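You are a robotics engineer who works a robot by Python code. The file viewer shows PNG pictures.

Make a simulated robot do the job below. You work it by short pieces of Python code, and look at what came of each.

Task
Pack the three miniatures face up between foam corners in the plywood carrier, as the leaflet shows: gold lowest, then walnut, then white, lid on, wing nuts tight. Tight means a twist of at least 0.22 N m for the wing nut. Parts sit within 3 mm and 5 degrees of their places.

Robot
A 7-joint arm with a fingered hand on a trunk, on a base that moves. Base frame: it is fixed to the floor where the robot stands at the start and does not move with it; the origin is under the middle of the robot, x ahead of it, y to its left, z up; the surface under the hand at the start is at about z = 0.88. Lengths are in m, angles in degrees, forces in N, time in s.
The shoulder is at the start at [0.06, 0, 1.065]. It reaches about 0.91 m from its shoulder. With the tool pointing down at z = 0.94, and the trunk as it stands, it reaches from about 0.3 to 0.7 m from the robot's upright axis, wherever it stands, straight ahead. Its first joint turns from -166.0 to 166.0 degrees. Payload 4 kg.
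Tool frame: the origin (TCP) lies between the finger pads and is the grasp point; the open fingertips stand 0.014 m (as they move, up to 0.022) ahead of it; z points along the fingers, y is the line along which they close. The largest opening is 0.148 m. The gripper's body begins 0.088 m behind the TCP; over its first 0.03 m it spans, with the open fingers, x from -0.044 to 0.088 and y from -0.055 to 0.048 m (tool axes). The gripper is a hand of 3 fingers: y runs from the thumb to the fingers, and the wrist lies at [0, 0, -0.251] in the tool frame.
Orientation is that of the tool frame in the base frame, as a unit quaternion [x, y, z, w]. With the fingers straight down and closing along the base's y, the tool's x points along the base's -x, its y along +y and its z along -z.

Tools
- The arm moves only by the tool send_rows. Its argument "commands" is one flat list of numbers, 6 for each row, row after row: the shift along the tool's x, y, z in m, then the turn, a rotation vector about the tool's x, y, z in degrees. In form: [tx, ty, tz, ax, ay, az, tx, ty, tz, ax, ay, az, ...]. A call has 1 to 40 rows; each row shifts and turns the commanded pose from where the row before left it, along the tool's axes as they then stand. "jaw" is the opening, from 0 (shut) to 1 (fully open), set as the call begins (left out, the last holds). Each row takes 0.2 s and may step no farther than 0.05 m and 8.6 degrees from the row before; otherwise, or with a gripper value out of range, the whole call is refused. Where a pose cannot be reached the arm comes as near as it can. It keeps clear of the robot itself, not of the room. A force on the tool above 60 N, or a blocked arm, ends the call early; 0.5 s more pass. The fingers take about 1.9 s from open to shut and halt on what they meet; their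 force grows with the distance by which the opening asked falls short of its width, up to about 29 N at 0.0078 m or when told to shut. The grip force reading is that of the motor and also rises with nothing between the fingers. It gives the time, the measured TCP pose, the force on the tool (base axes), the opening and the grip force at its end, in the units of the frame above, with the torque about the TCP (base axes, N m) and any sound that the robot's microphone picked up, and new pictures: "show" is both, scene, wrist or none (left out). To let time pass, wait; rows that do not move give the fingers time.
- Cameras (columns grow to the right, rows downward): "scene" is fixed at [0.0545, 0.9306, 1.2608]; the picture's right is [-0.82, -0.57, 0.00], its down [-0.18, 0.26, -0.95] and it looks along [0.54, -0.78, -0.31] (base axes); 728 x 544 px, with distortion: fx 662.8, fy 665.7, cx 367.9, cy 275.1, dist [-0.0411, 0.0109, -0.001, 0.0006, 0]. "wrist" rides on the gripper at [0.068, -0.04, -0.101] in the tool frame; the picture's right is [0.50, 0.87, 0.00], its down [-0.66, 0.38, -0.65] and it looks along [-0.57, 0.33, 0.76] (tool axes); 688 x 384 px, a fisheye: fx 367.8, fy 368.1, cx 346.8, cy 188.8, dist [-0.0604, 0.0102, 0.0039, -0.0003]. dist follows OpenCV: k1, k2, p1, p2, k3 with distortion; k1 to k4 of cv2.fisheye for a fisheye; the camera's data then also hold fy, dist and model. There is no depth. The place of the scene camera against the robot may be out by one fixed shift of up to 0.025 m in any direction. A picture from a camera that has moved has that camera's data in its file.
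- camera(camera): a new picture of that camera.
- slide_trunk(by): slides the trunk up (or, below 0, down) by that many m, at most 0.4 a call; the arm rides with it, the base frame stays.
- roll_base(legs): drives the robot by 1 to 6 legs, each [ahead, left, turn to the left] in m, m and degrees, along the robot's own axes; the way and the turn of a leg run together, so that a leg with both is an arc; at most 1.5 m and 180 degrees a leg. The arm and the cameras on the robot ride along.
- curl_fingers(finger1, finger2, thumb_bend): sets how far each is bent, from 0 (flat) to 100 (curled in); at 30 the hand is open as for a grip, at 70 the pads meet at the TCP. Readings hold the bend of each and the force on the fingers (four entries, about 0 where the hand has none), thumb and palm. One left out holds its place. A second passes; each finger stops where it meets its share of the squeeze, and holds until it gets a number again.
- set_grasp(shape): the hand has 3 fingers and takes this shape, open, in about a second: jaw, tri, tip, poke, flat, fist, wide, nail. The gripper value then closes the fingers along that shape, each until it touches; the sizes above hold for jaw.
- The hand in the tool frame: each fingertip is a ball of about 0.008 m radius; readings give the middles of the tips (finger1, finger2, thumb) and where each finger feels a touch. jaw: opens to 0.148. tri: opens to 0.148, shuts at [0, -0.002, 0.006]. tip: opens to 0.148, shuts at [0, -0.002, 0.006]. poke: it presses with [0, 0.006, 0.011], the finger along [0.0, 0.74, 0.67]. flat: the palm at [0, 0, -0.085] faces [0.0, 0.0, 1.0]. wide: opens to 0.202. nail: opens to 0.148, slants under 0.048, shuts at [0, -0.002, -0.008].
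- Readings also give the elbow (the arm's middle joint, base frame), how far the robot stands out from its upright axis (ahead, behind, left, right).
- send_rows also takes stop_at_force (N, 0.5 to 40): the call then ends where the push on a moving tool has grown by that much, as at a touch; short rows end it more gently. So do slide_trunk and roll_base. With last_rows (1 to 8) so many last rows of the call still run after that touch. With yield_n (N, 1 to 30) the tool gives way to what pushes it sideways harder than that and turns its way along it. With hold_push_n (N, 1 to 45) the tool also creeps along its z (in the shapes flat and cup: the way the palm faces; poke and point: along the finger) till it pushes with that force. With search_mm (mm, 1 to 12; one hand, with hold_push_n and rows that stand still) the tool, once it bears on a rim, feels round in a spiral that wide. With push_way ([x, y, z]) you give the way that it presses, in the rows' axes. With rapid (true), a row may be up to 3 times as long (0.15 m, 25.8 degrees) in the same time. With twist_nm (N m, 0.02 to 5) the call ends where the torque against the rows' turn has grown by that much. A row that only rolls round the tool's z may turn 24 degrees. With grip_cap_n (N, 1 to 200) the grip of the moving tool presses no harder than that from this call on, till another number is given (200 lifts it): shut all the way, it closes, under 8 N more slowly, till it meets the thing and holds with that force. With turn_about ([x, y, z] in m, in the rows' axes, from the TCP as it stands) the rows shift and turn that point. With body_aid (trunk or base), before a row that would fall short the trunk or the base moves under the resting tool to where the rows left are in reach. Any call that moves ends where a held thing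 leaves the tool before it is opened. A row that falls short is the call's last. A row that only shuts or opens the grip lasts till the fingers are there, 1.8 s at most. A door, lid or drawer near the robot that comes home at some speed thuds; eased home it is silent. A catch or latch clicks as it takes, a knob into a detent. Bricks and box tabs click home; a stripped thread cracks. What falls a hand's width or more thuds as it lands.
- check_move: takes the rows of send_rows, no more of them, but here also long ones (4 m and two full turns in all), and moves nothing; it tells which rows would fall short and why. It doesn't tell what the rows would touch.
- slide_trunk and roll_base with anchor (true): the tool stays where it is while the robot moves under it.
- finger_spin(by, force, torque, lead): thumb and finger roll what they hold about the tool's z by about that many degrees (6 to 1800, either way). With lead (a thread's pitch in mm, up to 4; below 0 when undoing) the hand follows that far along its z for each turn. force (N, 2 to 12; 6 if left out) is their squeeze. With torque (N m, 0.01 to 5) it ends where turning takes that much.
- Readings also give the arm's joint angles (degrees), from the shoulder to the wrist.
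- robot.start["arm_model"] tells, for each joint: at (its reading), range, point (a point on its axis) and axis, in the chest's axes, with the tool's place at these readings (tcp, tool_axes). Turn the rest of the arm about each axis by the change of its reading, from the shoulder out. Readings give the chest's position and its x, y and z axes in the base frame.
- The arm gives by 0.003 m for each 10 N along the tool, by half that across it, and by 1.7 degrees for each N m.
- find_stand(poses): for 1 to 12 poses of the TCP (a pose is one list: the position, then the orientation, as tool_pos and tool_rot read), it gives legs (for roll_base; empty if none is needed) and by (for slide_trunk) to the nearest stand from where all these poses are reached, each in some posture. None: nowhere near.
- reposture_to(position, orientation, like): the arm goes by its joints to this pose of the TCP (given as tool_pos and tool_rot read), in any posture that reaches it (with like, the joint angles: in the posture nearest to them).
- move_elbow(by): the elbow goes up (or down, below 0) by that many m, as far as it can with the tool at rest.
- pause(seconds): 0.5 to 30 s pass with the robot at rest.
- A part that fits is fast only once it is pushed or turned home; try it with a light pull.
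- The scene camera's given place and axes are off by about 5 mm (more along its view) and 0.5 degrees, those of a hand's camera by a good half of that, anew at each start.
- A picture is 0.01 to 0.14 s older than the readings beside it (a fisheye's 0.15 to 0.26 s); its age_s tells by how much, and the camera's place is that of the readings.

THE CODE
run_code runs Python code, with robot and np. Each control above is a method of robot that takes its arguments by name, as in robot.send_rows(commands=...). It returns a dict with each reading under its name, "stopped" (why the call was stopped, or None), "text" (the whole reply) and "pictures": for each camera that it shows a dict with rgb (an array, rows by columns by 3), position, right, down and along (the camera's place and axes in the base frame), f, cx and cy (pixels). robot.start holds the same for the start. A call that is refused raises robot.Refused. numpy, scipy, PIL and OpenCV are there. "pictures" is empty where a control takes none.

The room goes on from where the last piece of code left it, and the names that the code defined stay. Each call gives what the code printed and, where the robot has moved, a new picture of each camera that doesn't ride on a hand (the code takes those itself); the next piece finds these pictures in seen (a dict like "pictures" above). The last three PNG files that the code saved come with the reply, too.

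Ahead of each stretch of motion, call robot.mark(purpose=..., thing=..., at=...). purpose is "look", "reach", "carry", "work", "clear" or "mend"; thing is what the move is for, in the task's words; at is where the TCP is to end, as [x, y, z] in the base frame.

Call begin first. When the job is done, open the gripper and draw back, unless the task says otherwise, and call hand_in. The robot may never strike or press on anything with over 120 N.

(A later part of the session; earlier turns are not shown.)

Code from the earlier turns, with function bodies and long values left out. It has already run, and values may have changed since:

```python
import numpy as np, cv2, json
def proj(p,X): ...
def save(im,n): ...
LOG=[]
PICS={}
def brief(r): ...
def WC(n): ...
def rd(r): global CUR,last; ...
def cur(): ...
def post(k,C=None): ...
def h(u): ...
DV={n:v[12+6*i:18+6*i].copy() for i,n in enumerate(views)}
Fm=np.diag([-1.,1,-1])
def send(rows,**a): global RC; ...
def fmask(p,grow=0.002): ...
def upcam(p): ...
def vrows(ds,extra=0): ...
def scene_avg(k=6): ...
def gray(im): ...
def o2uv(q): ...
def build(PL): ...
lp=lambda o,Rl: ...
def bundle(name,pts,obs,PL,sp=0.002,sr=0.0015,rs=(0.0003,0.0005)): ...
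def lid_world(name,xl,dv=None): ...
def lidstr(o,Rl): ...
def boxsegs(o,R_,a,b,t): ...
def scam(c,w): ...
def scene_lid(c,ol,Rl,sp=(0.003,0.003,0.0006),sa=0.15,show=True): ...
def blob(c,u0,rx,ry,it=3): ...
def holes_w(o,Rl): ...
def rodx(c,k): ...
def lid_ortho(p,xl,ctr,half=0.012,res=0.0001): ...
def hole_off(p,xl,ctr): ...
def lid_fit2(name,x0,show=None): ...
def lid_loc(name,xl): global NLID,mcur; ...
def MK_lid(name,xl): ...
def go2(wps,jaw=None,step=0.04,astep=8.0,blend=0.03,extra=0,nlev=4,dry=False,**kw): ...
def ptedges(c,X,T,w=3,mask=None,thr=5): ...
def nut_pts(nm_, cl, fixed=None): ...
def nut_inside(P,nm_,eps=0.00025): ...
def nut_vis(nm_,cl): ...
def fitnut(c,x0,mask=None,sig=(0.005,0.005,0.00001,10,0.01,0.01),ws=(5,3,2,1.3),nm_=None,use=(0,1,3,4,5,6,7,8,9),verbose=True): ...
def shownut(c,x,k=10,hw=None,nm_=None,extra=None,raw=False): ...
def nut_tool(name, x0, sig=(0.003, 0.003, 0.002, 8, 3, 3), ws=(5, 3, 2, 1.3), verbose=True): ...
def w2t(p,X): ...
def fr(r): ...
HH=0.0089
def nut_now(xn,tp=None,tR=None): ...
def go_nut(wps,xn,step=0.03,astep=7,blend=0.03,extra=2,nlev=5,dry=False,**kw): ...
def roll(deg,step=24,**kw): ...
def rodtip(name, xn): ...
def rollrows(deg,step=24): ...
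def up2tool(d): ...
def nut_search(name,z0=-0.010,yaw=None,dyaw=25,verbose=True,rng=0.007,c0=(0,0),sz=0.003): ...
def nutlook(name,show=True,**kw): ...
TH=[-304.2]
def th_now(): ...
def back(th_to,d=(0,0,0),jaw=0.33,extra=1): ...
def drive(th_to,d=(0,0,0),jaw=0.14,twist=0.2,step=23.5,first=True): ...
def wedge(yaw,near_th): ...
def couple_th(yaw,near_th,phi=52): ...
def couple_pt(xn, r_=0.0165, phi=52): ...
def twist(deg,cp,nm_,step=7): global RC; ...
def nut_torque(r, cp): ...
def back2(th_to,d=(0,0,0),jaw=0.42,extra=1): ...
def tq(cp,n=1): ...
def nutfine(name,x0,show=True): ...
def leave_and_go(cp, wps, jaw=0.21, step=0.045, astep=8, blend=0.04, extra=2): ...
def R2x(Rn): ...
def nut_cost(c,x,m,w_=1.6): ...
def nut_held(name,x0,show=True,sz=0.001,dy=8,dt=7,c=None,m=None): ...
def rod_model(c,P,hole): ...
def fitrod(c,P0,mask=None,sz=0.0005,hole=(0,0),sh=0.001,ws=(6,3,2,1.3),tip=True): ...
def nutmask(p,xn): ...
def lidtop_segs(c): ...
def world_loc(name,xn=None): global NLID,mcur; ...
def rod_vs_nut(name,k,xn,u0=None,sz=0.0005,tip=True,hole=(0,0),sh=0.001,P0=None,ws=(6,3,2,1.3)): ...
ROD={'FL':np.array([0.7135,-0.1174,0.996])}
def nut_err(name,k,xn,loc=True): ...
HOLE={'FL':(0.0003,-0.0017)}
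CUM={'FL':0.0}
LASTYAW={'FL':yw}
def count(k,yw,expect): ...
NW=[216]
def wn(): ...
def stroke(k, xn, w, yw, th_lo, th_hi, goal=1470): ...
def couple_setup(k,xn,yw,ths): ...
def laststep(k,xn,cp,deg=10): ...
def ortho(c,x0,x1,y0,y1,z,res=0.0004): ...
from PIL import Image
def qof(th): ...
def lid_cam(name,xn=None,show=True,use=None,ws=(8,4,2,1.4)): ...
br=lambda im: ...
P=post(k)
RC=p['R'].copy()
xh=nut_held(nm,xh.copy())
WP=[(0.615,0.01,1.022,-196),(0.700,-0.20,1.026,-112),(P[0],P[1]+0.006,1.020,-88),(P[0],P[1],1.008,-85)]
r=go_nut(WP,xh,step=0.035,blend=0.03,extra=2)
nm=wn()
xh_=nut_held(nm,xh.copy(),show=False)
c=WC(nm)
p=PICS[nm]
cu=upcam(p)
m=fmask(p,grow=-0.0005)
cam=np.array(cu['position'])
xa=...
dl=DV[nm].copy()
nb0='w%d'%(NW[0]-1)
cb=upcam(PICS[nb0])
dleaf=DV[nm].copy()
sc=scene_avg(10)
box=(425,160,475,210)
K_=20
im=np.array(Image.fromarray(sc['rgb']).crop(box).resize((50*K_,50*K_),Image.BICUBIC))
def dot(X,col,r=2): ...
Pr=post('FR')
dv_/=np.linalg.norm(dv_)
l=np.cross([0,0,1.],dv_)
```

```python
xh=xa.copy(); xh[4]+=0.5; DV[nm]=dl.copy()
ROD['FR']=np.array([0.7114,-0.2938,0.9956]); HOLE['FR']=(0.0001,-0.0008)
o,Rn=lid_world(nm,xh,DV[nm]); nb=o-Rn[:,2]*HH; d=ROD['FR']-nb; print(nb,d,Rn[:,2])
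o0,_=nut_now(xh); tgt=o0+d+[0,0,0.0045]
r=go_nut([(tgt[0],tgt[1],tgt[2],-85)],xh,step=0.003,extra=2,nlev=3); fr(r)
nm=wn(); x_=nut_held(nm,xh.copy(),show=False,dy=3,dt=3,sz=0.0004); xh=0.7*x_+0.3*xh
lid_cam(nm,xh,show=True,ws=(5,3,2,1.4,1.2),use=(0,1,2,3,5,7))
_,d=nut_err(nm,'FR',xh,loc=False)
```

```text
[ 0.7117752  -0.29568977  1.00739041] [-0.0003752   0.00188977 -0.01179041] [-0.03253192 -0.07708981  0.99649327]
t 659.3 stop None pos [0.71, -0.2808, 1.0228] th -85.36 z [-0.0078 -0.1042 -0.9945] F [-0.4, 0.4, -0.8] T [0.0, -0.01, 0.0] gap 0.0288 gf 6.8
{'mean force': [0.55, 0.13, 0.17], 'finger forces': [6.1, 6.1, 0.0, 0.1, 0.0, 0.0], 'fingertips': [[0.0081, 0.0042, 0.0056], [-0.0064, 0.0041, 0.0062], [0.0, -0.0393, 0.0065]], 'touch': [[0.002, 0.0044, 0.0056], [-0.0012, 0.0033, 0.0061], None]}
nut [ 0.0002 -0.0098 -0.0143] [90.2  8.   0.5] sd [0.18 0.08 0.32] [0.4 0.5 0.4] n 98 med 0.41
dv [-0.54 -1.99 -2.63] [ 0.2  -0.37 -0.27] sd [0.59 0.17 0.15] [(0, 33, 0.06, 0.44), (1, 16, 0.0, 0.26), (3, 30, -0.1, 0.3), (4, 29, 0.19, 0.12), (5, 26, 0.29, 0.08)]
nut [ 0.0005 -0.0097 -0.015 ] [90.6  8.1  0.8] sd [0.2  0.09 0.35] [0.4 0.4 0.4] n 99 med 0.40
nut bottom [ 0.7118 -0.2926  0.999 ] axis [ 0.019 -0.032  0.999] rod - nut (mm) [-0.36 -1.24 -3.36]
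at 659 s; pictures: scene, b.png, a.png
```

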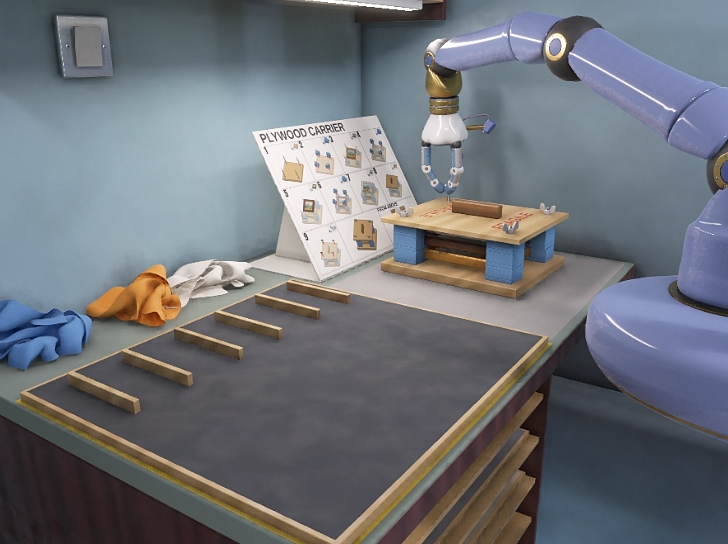

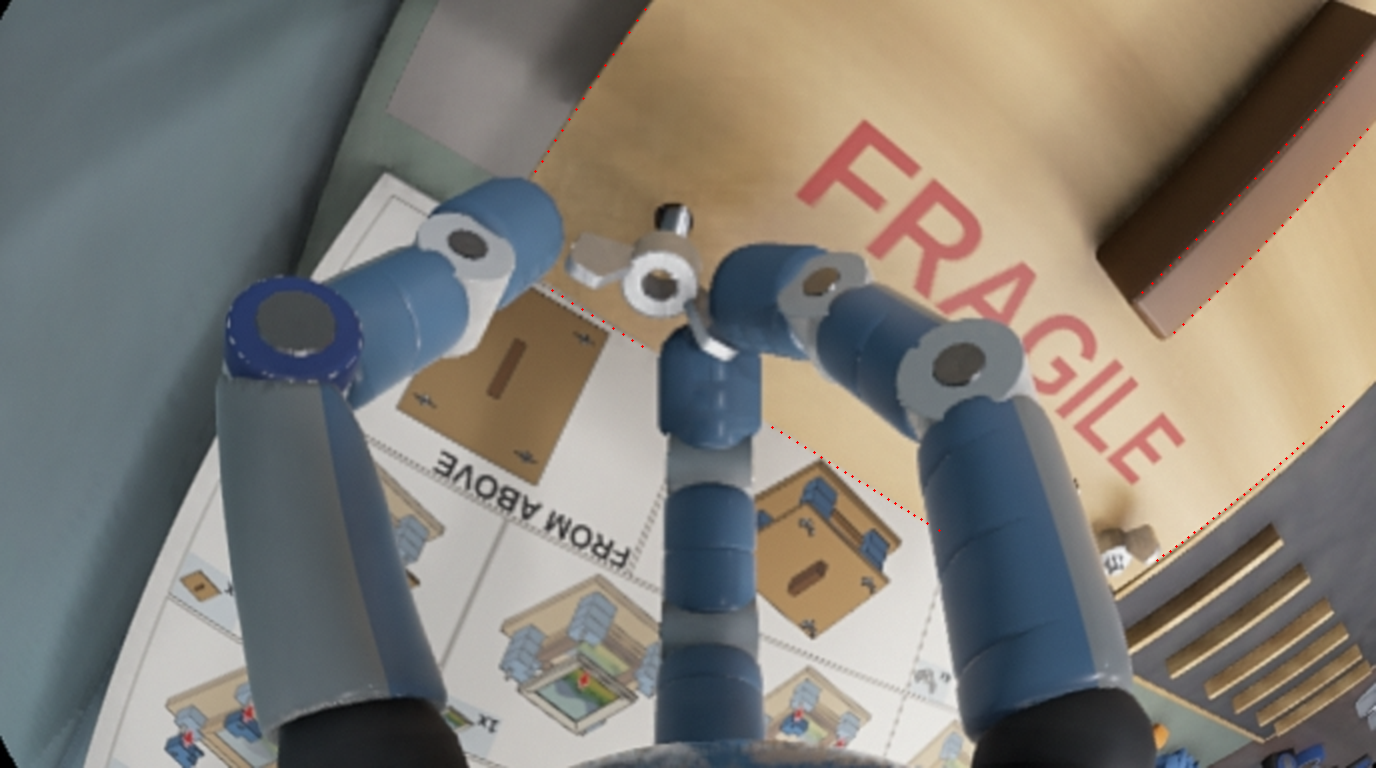

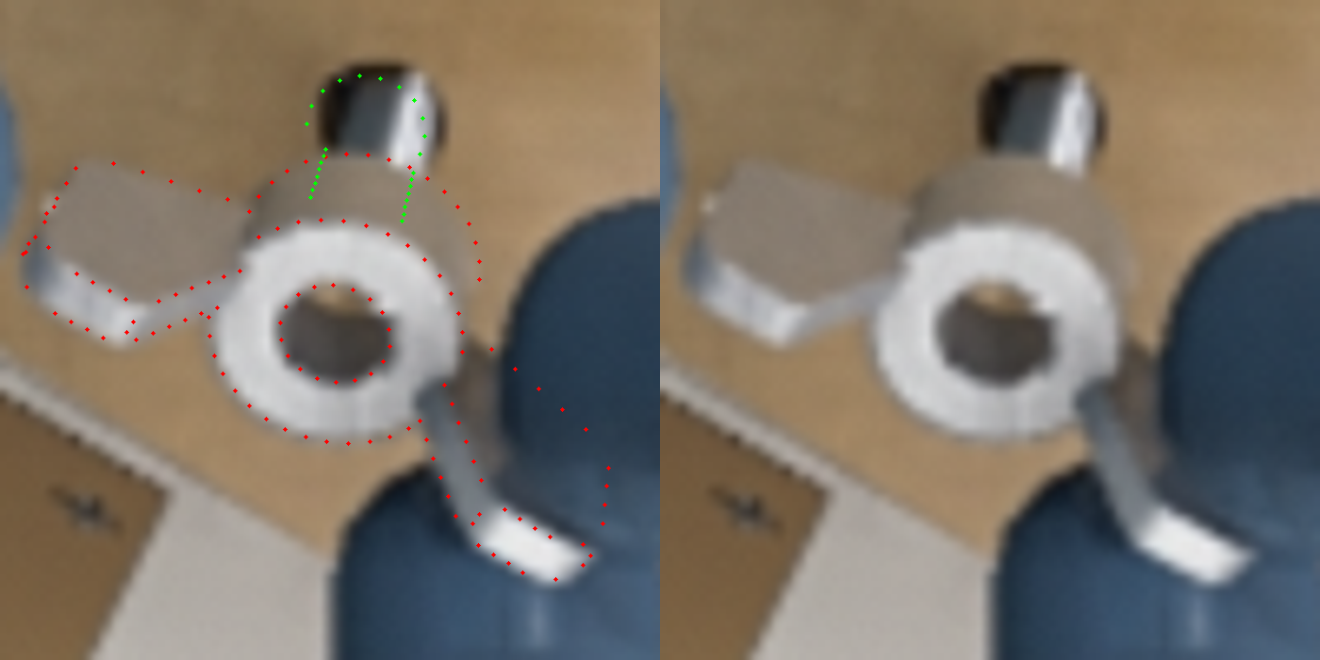

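```python
r=send(vrows([(-0.0012,-0.0002,-0.0015),(0,0,-0.002),(0,0,-0.002),(0,0,-0.002)],extra=2),stop_at_force=3); brief(r); fr(r)
nm=wn(); x_=nut_held(nm,xh.copy(),show=False); lid_cam(nm,x_,show=False,ws=(5,3,2,1.4,1.2),use=(0,1,2,3,5,7))
_,d=nut_err(nm,'FR',x_,loc=False)
```

```text
t 660.7 stop None pos [0.7105, -0.2815, 1.0158] th -85.36 z [-0.0078 -0.1042 -0.9945] F [-0.2, 0.3, -0.7] T [-0.02, -0.02, 0.0] gap 0.0291 gf 4.8
{'mean force': [0.4, 0.39, -0.19], 'finger forces': [4.7, 4.8, 0.0, 0.0, 0.0, 0.1], 'fingertips': [[0.006, 0.0045, 0.0058], [-0.0045, 0.0046, 0.0065], [0.0, -0.0393, 0.0065]], 'touch': [[0.0018, 0.0049, 0.0059], [-0.0009, 0.0037, 0.0061], None]}
nut [ 0.0012 -0.0091 -0.0163] [90.9 11.4  0.2] sd [0.23 0.1  0.4 ] [0.5 0.5 0.4] n 99 med 0.32
dv [ 0.24  1.1  -0.91] [-0.14 -0.14 -0.25] sd [0.54 0.12 0.15] [(0, 29, 0.01, 0.4), (1, 15, 0.0, 0.34), (3, 35, -0.03, 0.1), (4, 26, 0.14, 0.09), (5, 23, 0.32, 0.11)]
nut [ 0.0012 -0.0091 -0.0165] [91.  11.5  0.3] sd [0.18 0.08 0.32] [0.4 0.5 0.4] n 100 med 0.31
nut bottom [ 0.7124 -0.2924  0.9891] axis [ 0.026 -0.092  0.995] rod - nut (mm) [-1.01 -1.37  6.51]
at 661 s; pictures: scene, a.png
```

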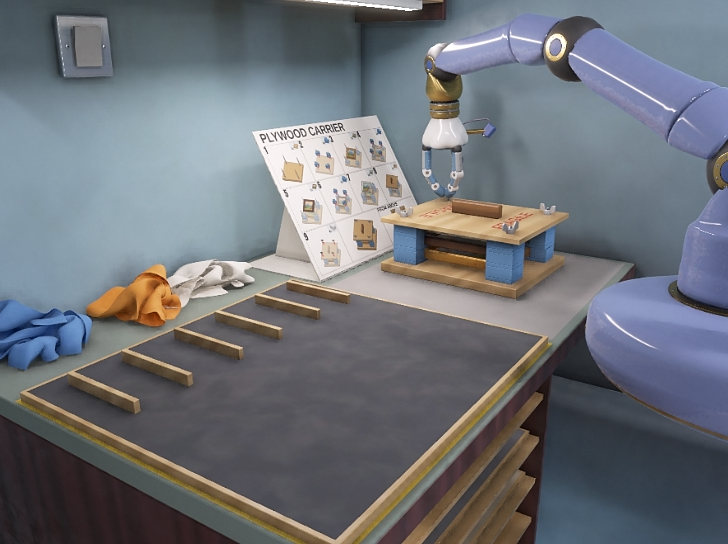

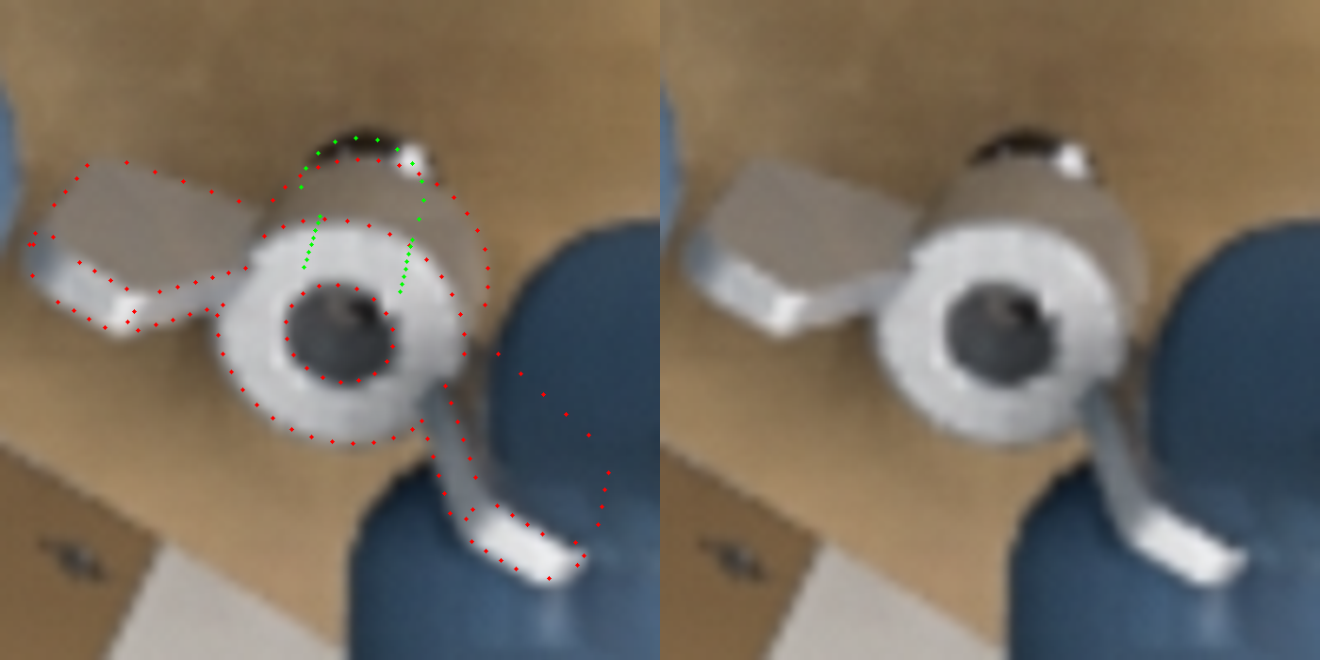

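```python
r=send(vrows([(-0.0003,-0.0005,-0.0012),(0,0,-0.0008)],extra=1),stop_at_force=3); brief(r); fr(r)
r=send([0.0]*6,jaw=0.42); brief(r); fr(r)
nm=wn(); x_=nut_held(nm,x_.copy(),show=False); lid_cam(nm,x_,show=False,ws=(5,3,2,1.4,1.2),use=(0,1,2,3,5,7))
xh2,d=nut_err(nm,'FR',x_,loc=False); print(rodtip(nm,xh2))
```

```text
t 661.7 stop None pos [0.71, -0.2813, 1.0117] th -85.36 z [-0.0078 -0.1042 -0.9945] F [-0.1, 1.1, 0.4] T [0.02, 0.0, 0.0] gap 0.0292 gf 5.5
{'mean force': None, 'finger forces': [5.3, 5.2, 0.0, 0.0, 0.1, 0.0], 'fingertips': [[0.006, 0.0045, 0.0058], [-0.0056, 0.0053, 0.006], [0.0, -0.0393, 0.0065]], 'touch': [[0.0025, 0.0041, 0.0065], [-0.0008, 0.0052, 0.0066], None]}
t 662.3 stop None pos [0.7099, -0.2814, 1.0117] th -85.36 z [-0.0078 -0.1042 -0.9945] F [-0.1, -0.3, -0.5] T [-0.02, 0.01, 0.02] gap 0.033 gf 0.1
{'mean force': [0.05, -0.22, -0.31], 'finger forces': [0.3, 0.3, 0.1, 0.0, 0.0, 0.1], 'fingertips': [[0.0082, 0.0044, 0.0059], [-0.0062, 0.0059, 0.0051], [0.0008, -0.0397, 0.0052]], 'touch': [[0.002, 0.005, 0.0058], [-0.0009, 0.0051, 0.0054], None]}
nut [ 0.0006 -0.0091 -0.0156] [90.   9.7 -0.2] sd [0.21 0.1  0.37] [0.4 0.4 0.3] n 101 med 0.23
dv [ 0.9  -0.28 -0.84] [-0.05 -0.09 -0.05] sd [0.5  0.12 0.13] [(0, 33, 0.02, 0.43), (1, 15, 0.01, 0.54), (3, 35, -0.03, 0.22), (4, 25, 0.15, 0.08), (5, 21, 0.37, 0.08)]
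nut [ 0.0005 -0.0091 -0.0155] [89.9  9.7 -0.2] sd [0.17 0.09 0.31] [0.4 0.4 0.3] n 102 med 0.24
nut bottom [ 0.7116 -0.2928  0.9863] axis [ 0.017 -0.061  0.998] rod - nut (mm) [-0.16 -1.02  9.35]
0.0003000000000000008
at 662 s; pictures: scene, a.png
```

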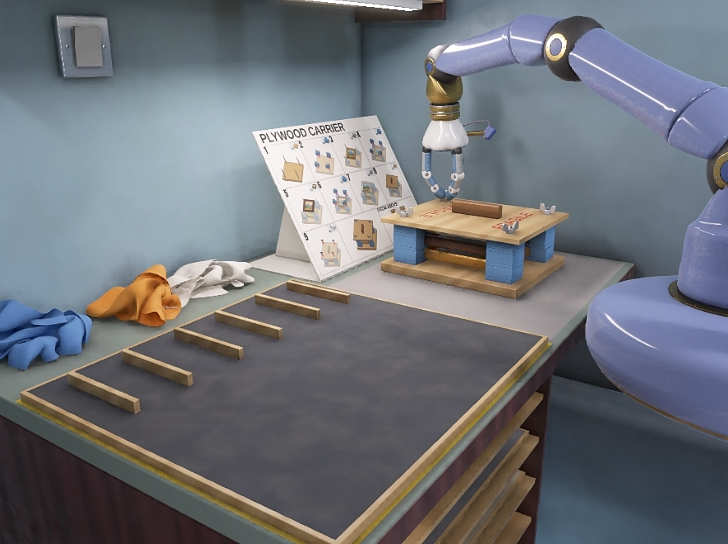

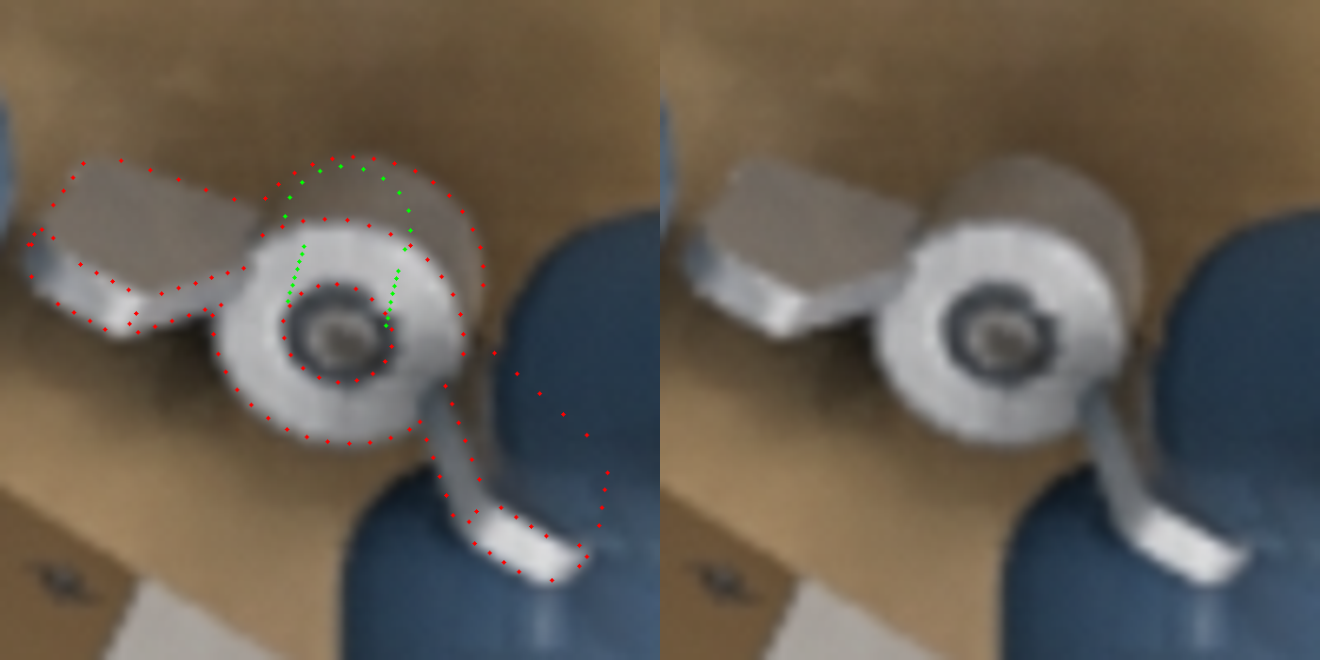

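```python
w=cur()[0]+RC@Fm@xh2[:3]; print(w)
robot.mark(purpose='work',thing='fourth wing nut',at=[float(w[0]),float(w[1]),float(w[2]+0.009)])
p0=cur()[0]
r=go2([(p0[0]*0.85+w[0]*0.15,p0[1]*0.85+w[1]*0.15,p0[2]-0.0005,-83.5),(w[0],w[1]-0.0007,w[2]+0.0105,-61.5)],jaw=0.36,step=0.003,astep=6,blend=0.001,extra=1,nlev=6)
TH[0]=-61.5; th_now(); fr(r); print(r['joint angles'],r['elbow'])
xn,w,yw=nutlook(wn(),yaw=66,dyaw=20,z0=-0.0105)
save(np.array(Image.fromarray(PICS['w%d'%NW[0]]['rgb']).resize((1376,768),Image.LANCZOS)),'b.png')
for t in(-300,-330,-360): print(t,robot.check_move(commands=rollrows(th_now()-t,23.5))['text'])
```

```text
[ 0.7106225  -0.29289429  0.9959021 ]
t 664.8 stop None pos [0.7114, -0.2919, 1.0073] th -61.40 z [-6.3e-03  5.0e-04 -1.0e+00] F [-0.1, 1.2, 0.5] T [0.01, -0.03, -0.01] gap 0.0524 gf 0.1
{'mean force': None, 'finger forces': [0.1, 0.1, 0.0, 0.0, 0.0, 0.0], 'fingertips': [[0.0294, 0.0179, 0.0059], [-0.0306, 0.018, 0.0064], [0.0001, -0.0351, 0.0056]], 'touch': None}
[28.9, 67.5, 9.9, 26.4, -9.3, 86.6, -143.2] [0.4198, -0.1533, 1.245]
nut [ 0.0002  0.0019 -0.013 ] [66.6  0.4  0.2] sd [0.29 0.2  0.47] [0.2 0.4 0.3] n 108 med 0.26
w262 world [ 0.7118 -0.2898  0.9934] yaw 95.3 off [-0.8  1.8] tip 0.7
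-300 every row is in reach
fingertips at the last pose, as now bent (base frame): [[0.728, -0.323, 1.002], [0.676, -0.293, 1.002], [0.729, -0.262, 1.002]]
-330 every row is in reach
fingertips at the last pose, as now bent (base frame): [[0.71, -0.328, 1.002], [0.68, -0.276, 1.002], [0.741, -0.275, 1.002]]
-360 every row is in reach
fingertips at the last pose, as now bent (base frame): [[0.693, -0.323, 1.002], [0.693, -0.263, 1.002], [0.746, -0.293, 1.002]]
at 665 s; pictures: scene, a.png, b.png
```

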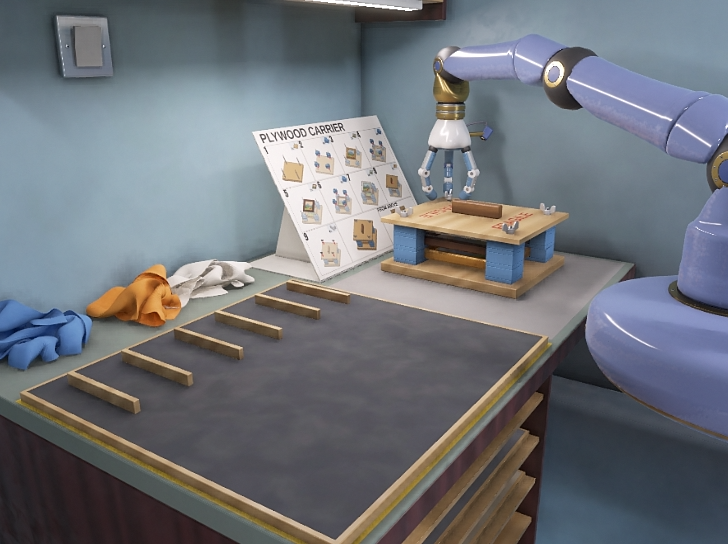

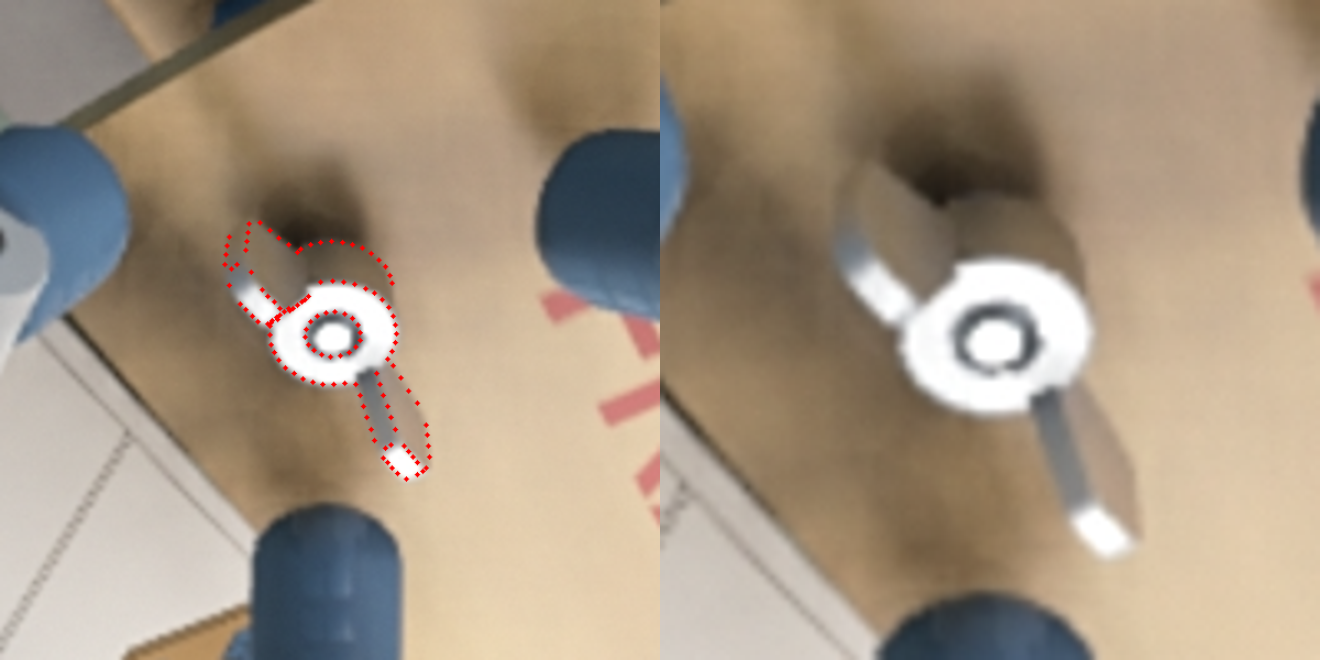

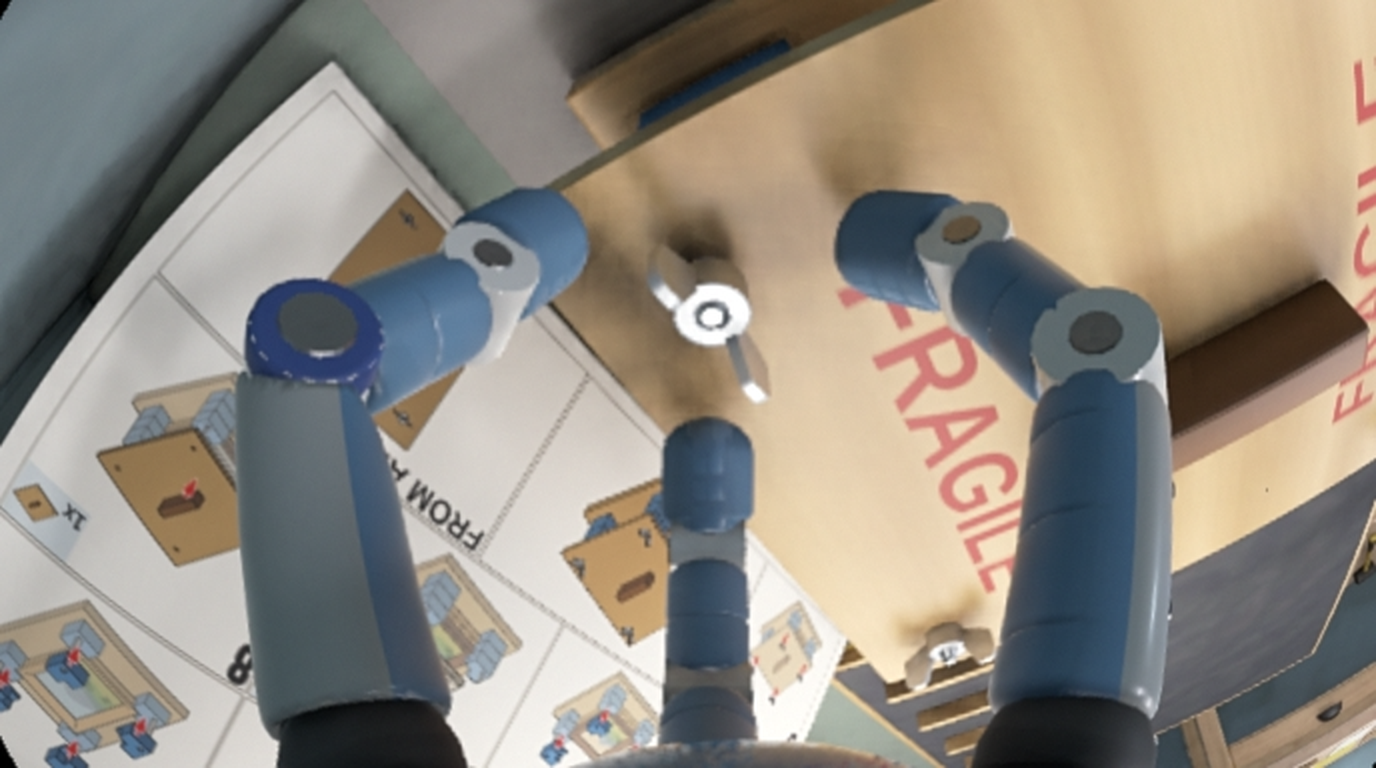

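```python
k='FR'; CUM[k]=0; LASTYAW[k]=yw
p=PICS['w%d'%NW[0]]; off=p['R']@Fm@xn[:3]; th0=th_now()
r=drive(-362,d=(0.5*off[0],0.5*off[1],-0.0026),twist=0.15); fr(r); print(r['joint angles'],r['elbow'])
xn,w,yw=nutlook(wn(),yaw=68,dyaw=18,z0=-0.0100); count(k,yw,th0-th_now())
```

```text
t 668.4 stop None pos [0.7123, -0.2902, 1.0059] th -2.11 z [-0.0042  0.0015 -1.    ] F [0.7, 1.8, -0.8] T [0.0, 0.05, 0.03] gap 0.0217 gf 0.0
{'mean force': None, 'finger forces': [0.0, 0.0, 0.0, 0.0, 2.2, 0.0], 'fingertips': [[0.0168, 0.0097, 0.0049], [-0.0165, 0.0092, 0.006], [0.0005, -0.019, 0.0052]], 'touch': [None, None, [0.0067, -0.0166, 0.0058]]}
[20.7, 67.4, -24.3, 28.9, 22.4, 86.0, 150.0] [0.4316, -0.1276, 1.2499]
nut [-0.0024  0.0032 -0.01  ] [76.9  0.3  0.1] sd [0.28 0.19 0.45] [0.2 0.3 0.3] n 96 med 0.24
w263 world [ 0.7103 -0.2922  0.9948] yaw 164.7 off [-3.3 -2.3] tip 1.0
turned 291, in all 291
at 668 s; pictures: scene, a.png
```

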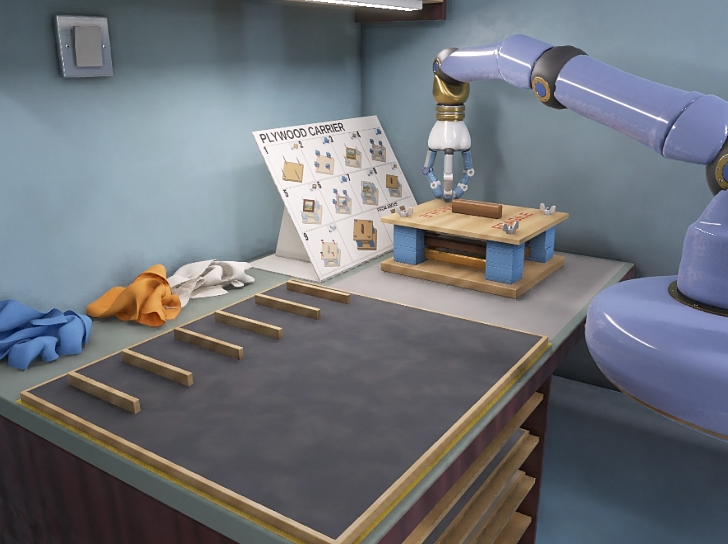

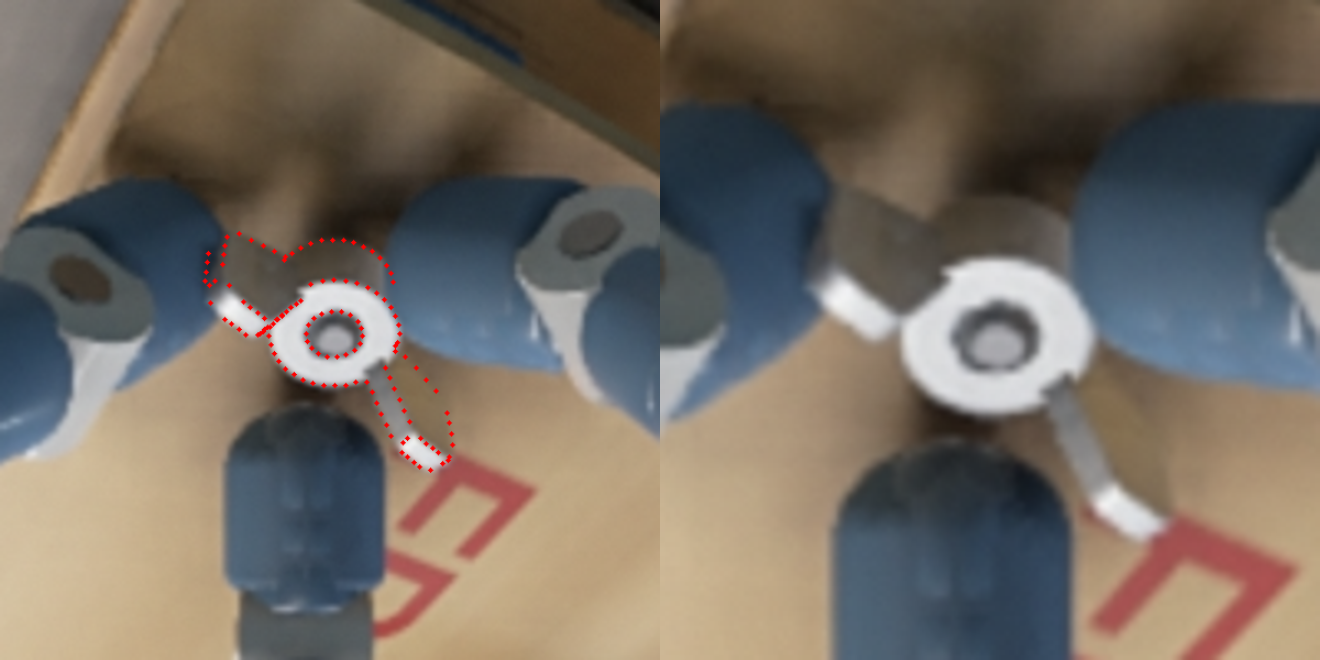

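```python
for i in range(2):
    xn,w,yw,ok=stroke('FR',xn,w,yw,-372,-37,goal=1470); print(ok,[l['joint angles'] for l in LOG[-3:]])
    if not ok: break
```

```text
t 672.2 stop None pos [0.7101, -0.2933, 1.0043] th -39.33 z [-0.0027  0.001  -1.    ] F [-0.3, 0.3, 0.0] T [0.0, 0.03, 0.0] gap 0.0497 gf 0.1
nut [ 0.0023  0.0007 -0.011 ] [108.7  -0.5   0.7] sd [0.18 0.11 0.27] [0.3 0.3 0.3] n 117 med 0.22
w264 world [ 0.7097 -0.2911  0.9947] yaw 159.5 off [0.9 2.2] tip 1.2
turned 5, in all 296
orientation resync
t 675.5 stop stopped in row 10: the held thing left the tool; the commanded pose is now the measured one pos [0.7088, -0.2931, 1.0051] th 176.19 z [-1.0e-04 -2.8e-03 -1.0e+00] F [-0.5, 0.0, 0.3] T [-0.01, -0.01, -0.01] gap 0.0211 gf 0.1
t 677.8 stop None pos [0.7093, -0.2934, 1.0035] th -12.02 z [ 0.0013 -0.0016 -1.    ] F [0.2, -2.5, 0.5] T [-0.01, 0.02, 0.0] gap 0.0198 gf 0.1
{'mean force': None, 'finger forces': [2.3, 0.1, 0.0, 0.0, 0.1, 0.1], 'fingertips': [[0.0152, 0.009, 0.0061], [-0.0161, 0.0091, 0.0062], [0.0001, -0.0175, 0.0063]], 'touch': [[0.0092, 0.0117, 0.0063], None, None]}
nut [ 0.0014  0.0013 -0.0102] [121.8   0.   -0.3] sd [0.24 0.14 0.36] [0.4 0.3 0.3] n 95 med 0.20
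w265 world [ 0.7091 -0.2922  0.9933] yaw 19.8 off [-0.9  1.6] tip 2.2
turned 320, in all 615
j7 159.0
True [[31.2, 66.2, 16.6, 30.2, -15.2, 84.8, -163.6], [26.3, 65.1, -1.6, 31.4, 1.4, 83.5, -23.4], [20.4, 66.4, -24.5, 31.7, 22.4, 84.3, 159.0]]
t 681.6 stop None pos [0.7085, -0.2918, 1.0058] th -63.87 z [ 0.  0. -1.] F [0.6, 0.4, 0.0] T [-0.02, -0.02, 0.04] gap 0.0489 gf 0.2
nut [ 0.0027  0.0001 -0.0131] [172.5  -0.7  -0.2] sd [0.31 0.17 0.46] [0.2 0.3 0.4] n 107 med 0.31
w266 world [ 0.7101 -0.2905  0.9919] yaw 18.5 off [2.4 1.3] tip 2.1
turned 1, in all 617
t 685.9 stop None pos [0.7102, -0.2911, 1.0042] th -11.70 z [-2.8e-03  3.0e-04 -1.0e+00] F [1.0, 1.5, 0.0] T [-0.01, 0.01, 0.03] gap 0.0224 gf 0.0
{'mean force': None, 'finger forces': [0.0, 0.0, 0.1, 0.0, 1.8, 0.0], 'fingertips': [[0.0157, 0.0089, 0.0055], [-0.0157, 0.0089, 0.0053], [-0.0007, -0.0186, 0.006]], 'touch': [None, None, [0.0063, -0.0166, 0.0059]]}
nut [-0.0004  0.0013 -0.0141] [ 1.718e+02 -1.000e-01 -0.000e+00] sd [0.55 0.32 0.91] [0.7 0.5 0.5] n 46 med 0.37
w267 world [ 0.7083 -0.2904  0.9921] yaw 70.0 off [-1.4 -0.1] tip 2.7
turned 308, in all 925
j7 159.1
True [[20.4, 66.4, -24.5, 31.7, 22.4, 84.3, 159.0], [31.0, 65.3, 15.6, 32.0, -14.2, 83.7, -138.9], [20.5, 66.6, -24.4, 30.8, 22.4, 85.2, 159.1]]
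at 686 s; pictures: scene, a.png
```

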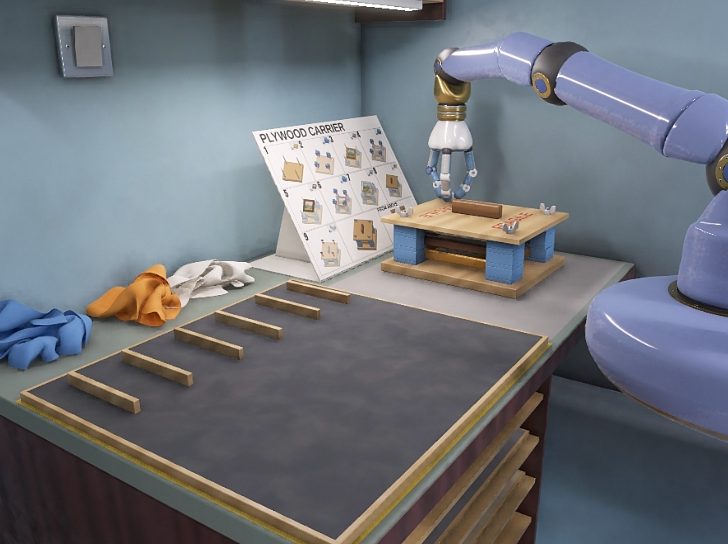

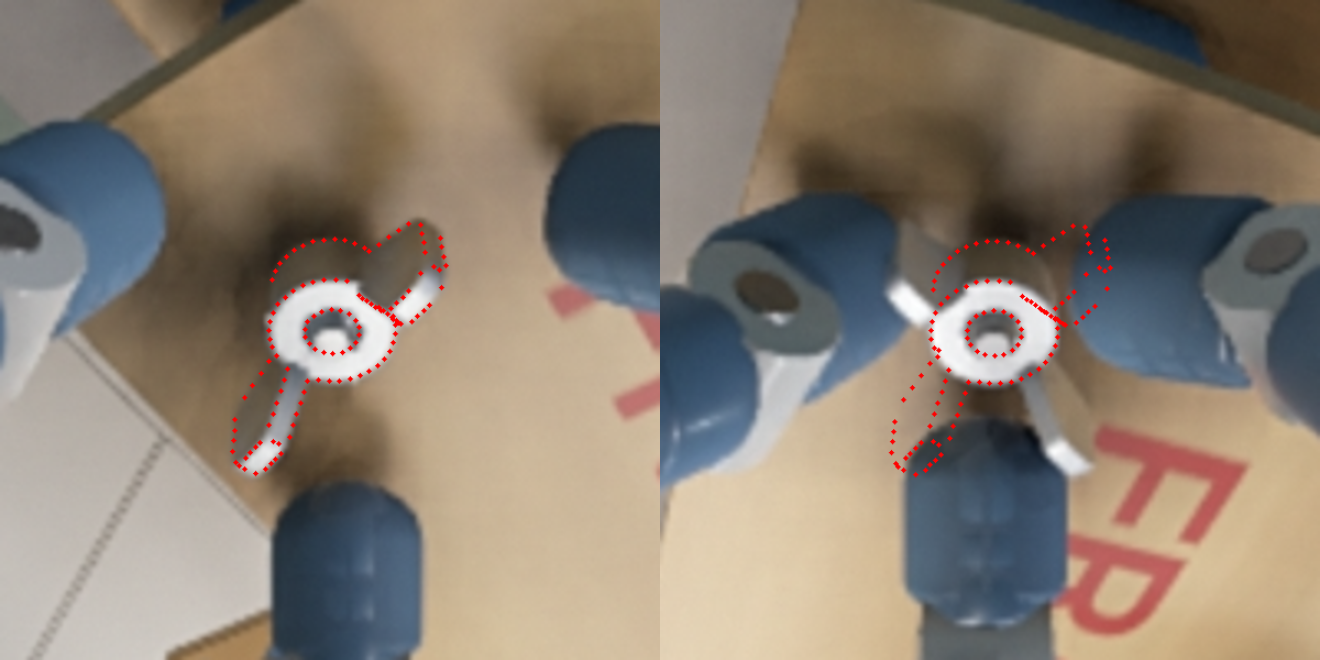

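```python
xn,w,yw=nutlook('w267',yaw=68,dyaw=15,z0=-0.012,show=False); CUM['FR']=617; LASTYAW['FR']=18.5; count('FR',yw,232)
xn,w,yw,ok=stroke('FR',xn,w,yw,-372,-37,goal=1470); print(ok)
```

```text
nut [-0.0012  0.0006 -0.0127] [69.6  0.5  0.3] sd [0.29 0.19 0.47] [0.2 0.4 0.3] n 94 med 0.23
w267 world [ 0.7089 -0.2914  0.9935] yaw 147.8 off [-0.9 -1. ] tip 2.8
turned 231, in all 848
t 689.5 stop None pos [0.708, -0.2916, 1.003] th -56.17 z [-0.0025  0.0013 -1.    ] F [0.0, 0.3, 0.2] T [0.01, -0.03, 0.01] gap 0.0503 gf 0.1
nut [ 0.0026 -0.0005 -0.0111] [ 1.147e+02 -1.000e-01  6.000e-01] sd [0.2  0.13 0.31] [0.4 0.4 0.3] n 109 med 0.31
w268 world [ 0.7101 -0.2901  0.9925] yaw 148.7 off [2.4 1. ] tip 3.0
turned -1, in all 847
t 693.8 stop None pos [0.7083, -0.2919, 1.0035] th -12.09 z [ 0.0016  0.0013 -1.    ] F [-1.9, 0.0, 0.1] T [0.02, 0.03, 0.04] gap 0.0197 gf 0.0
{'mean force': None, 'finger forces': [0.0, 1.5, 0.0, 0.0, 0.0, 0.0], 'fingertips': [[0.0165, 0.0093, 0.0065], [-0.0158, 0.0077, 0.0052], [0.0004, -0.0188, 0.0058]], 'touch': [None, [-0.0171, 0.0019, 0.0067], None]}
nut [ 0.0007  0.0002 -0.0123] [ 1.478e+02 -1.000e-01 -1.000e-01] sd [0.42 0.26 0.7 ] [1.5 0.5 0.5] n 47 med 0.20
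w269 world [ 0.7098 -0.2915  0.9907] yaw 45.8 off [-0.   0.7] tip 3.6
turned 283, in all 1130
j7 159.0
True
at 694 s; pictures: scene, a.png
```

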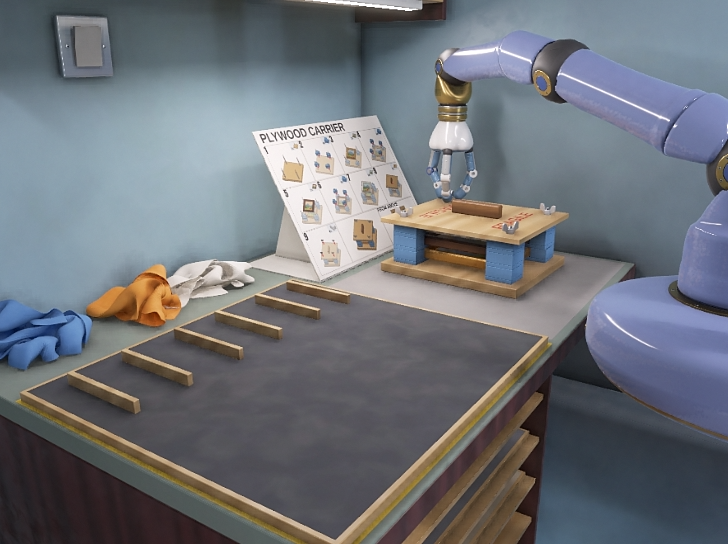

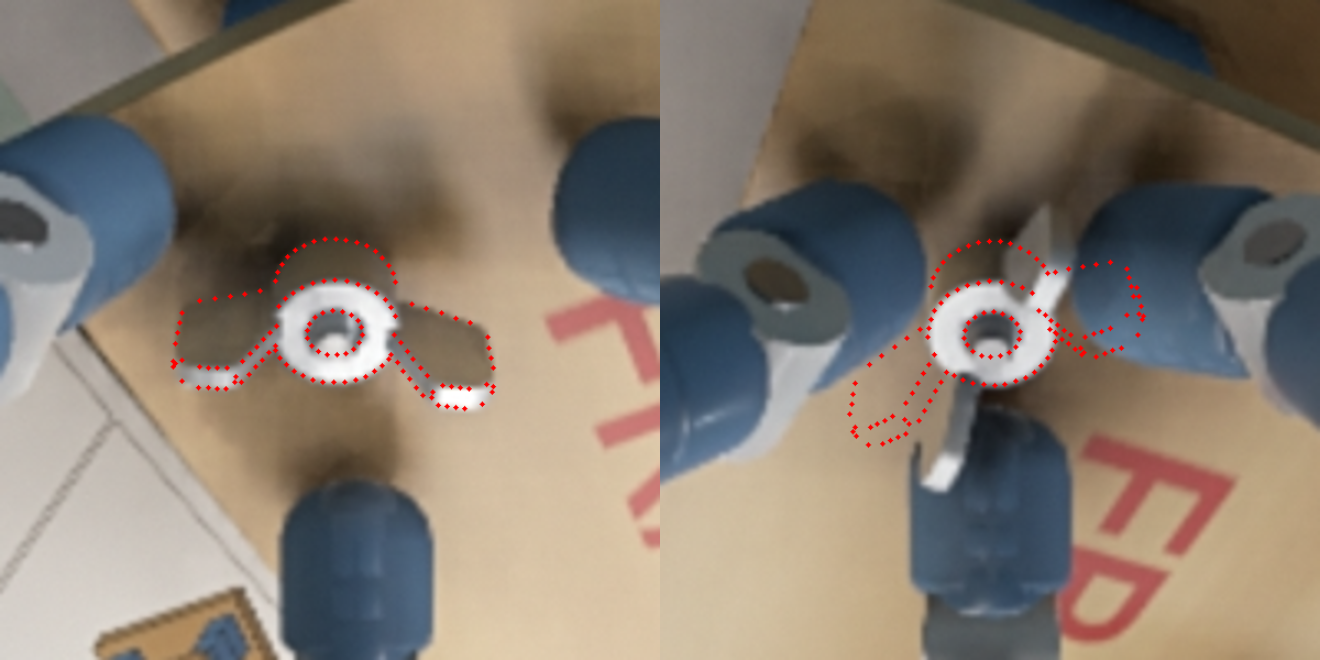

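```python
xn,w,yw=nutlook('w269',yaw=186,dyaw=15,z0=-0.012,show=False); CUM['FR']=847; LASTYAW['FR']=148.7; count('FR',yw,245)
k='FR'; p=PICS['w269']; off=p['R']@Fm@xn[:3]
ths=wedge(yw,-37-36)+6; print(ths)
back(ths,d=(0.6*off[0],0.6*off[1],-0.0006),jaw=0.32)
xn,w,yw=nutlook(wn(),show=False,yaw=(yw-ths-90)%180,dyaw=15,z0=xn[2]); count(k,yw,0); a=shownut(upcam(PICS['w%d'%NW[0]]),xn,hw=100)
if np.hypot(*xn[:2])<0.0055:
    th0=th_now(); p=PICS['w%d'%NW[0]]; off=p['R']@Fm@xn[:3]
    r=send(list(RC.T@np.array([0.4*off[0],0.4*off[1],0]))+[0,0,0]+[0.0]*12,jaw=0.14); fr(r)
    r=drive(-372,twist=0.15,first=False); fr(r)
    xn,w,yw=nutlook(wn(),show=False,z0=xn[2]-0.001); count(k,yw,th0-th_now()-30)
    save(np.hstack([a,shownut(upcam(PICS['w%d'%NW[0]]),xn,hw=100)]),'a.png')
```

```text
nut [ 0.0006  0.0002 -0.0122] [ 1.865e+02 -2.000e-01 -1.000e-01] sd [0.35 0.21 0.58] [0.3 0.3 0.3] n 76 med 0.19
w269 world [ 0.7098 -0.2916  0.9908] yaw 84.4 off [-0.   0.7] tip 3.6
turned 244, in all 1091
-59.57288160411065
t 698.0 stop None pos [0.7082, -0.2909, 1.0031] th -59.15 z [-3.0e-04 -6.3e-03 -1.0e+00] F [-0.7, -0.6, 0.0] T [0.0, 0.0, 0.01] gap 0.0464 gf 0.0
nut [ 0.0027 -0.0004 -0.0121] [55.6  0.1  0.2] sd [0.37 0.23 0.58] [0.2 0.3 0.3] n 100 med 0.22
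w270 world [ 0.7115 -0.2904  0.991 ] yaw 86.4 off [2.5 0.9] tip 3.8
turned -2, in all 1089
{'mean force': [0.73, 0.57, 0.28], 'finger forces': [1.6, 2.5, 0.1, 0.0, 2.1, 0.1], 'fingertips': [[0.0093, 0.0059, 0.0022], [-0.0148, 0.007, 0.0032], [0.0, -0.0145, 0.0034]], 'touch': [[0.0075, 0.002, 0.0073], [-0.0088, 0.0097, 0.0031], [0.0014, -0.0098, 0.0059]]}
t 702.9 stop stopped in row 14: the held thing left the tool; the commanded pose is now the measured one pos [0.7095, -0.2911, 1.0043] th -12.09 z [ 0.0013 -0.0016 -1.    ] F [1.0, 0.7, 1.1] T [0.0, 0.02, 0.02] gap 0.0207 gf 0.0
{'mean force': None, 'finger forces': [0.0, 0.0, 0.0, 0.0, 1.4, 0.0], 'fingertips': [[0.0161, 0.0087, 0.0068], [-0.0156, 0.0096, 0.0066], [-0.0005, -0.0186, 0.0062]], 'touch': [None, None, [0.006, -0.0164, 0.0056]]}
nut [-0.0023  0.0007 -0.0124] [72.4  0.5  0.2] sd [0.29 0.19 0.47] [0.2 0.3 0.3] n 88 med 0.23
w271 world [ 0.7099 -0.2913  0.9916] yaw 150.3 off [-1.2 -2.1] tip 4.5
turned 296, in all 1385
at 703 s; pictures: scene, a.png
```

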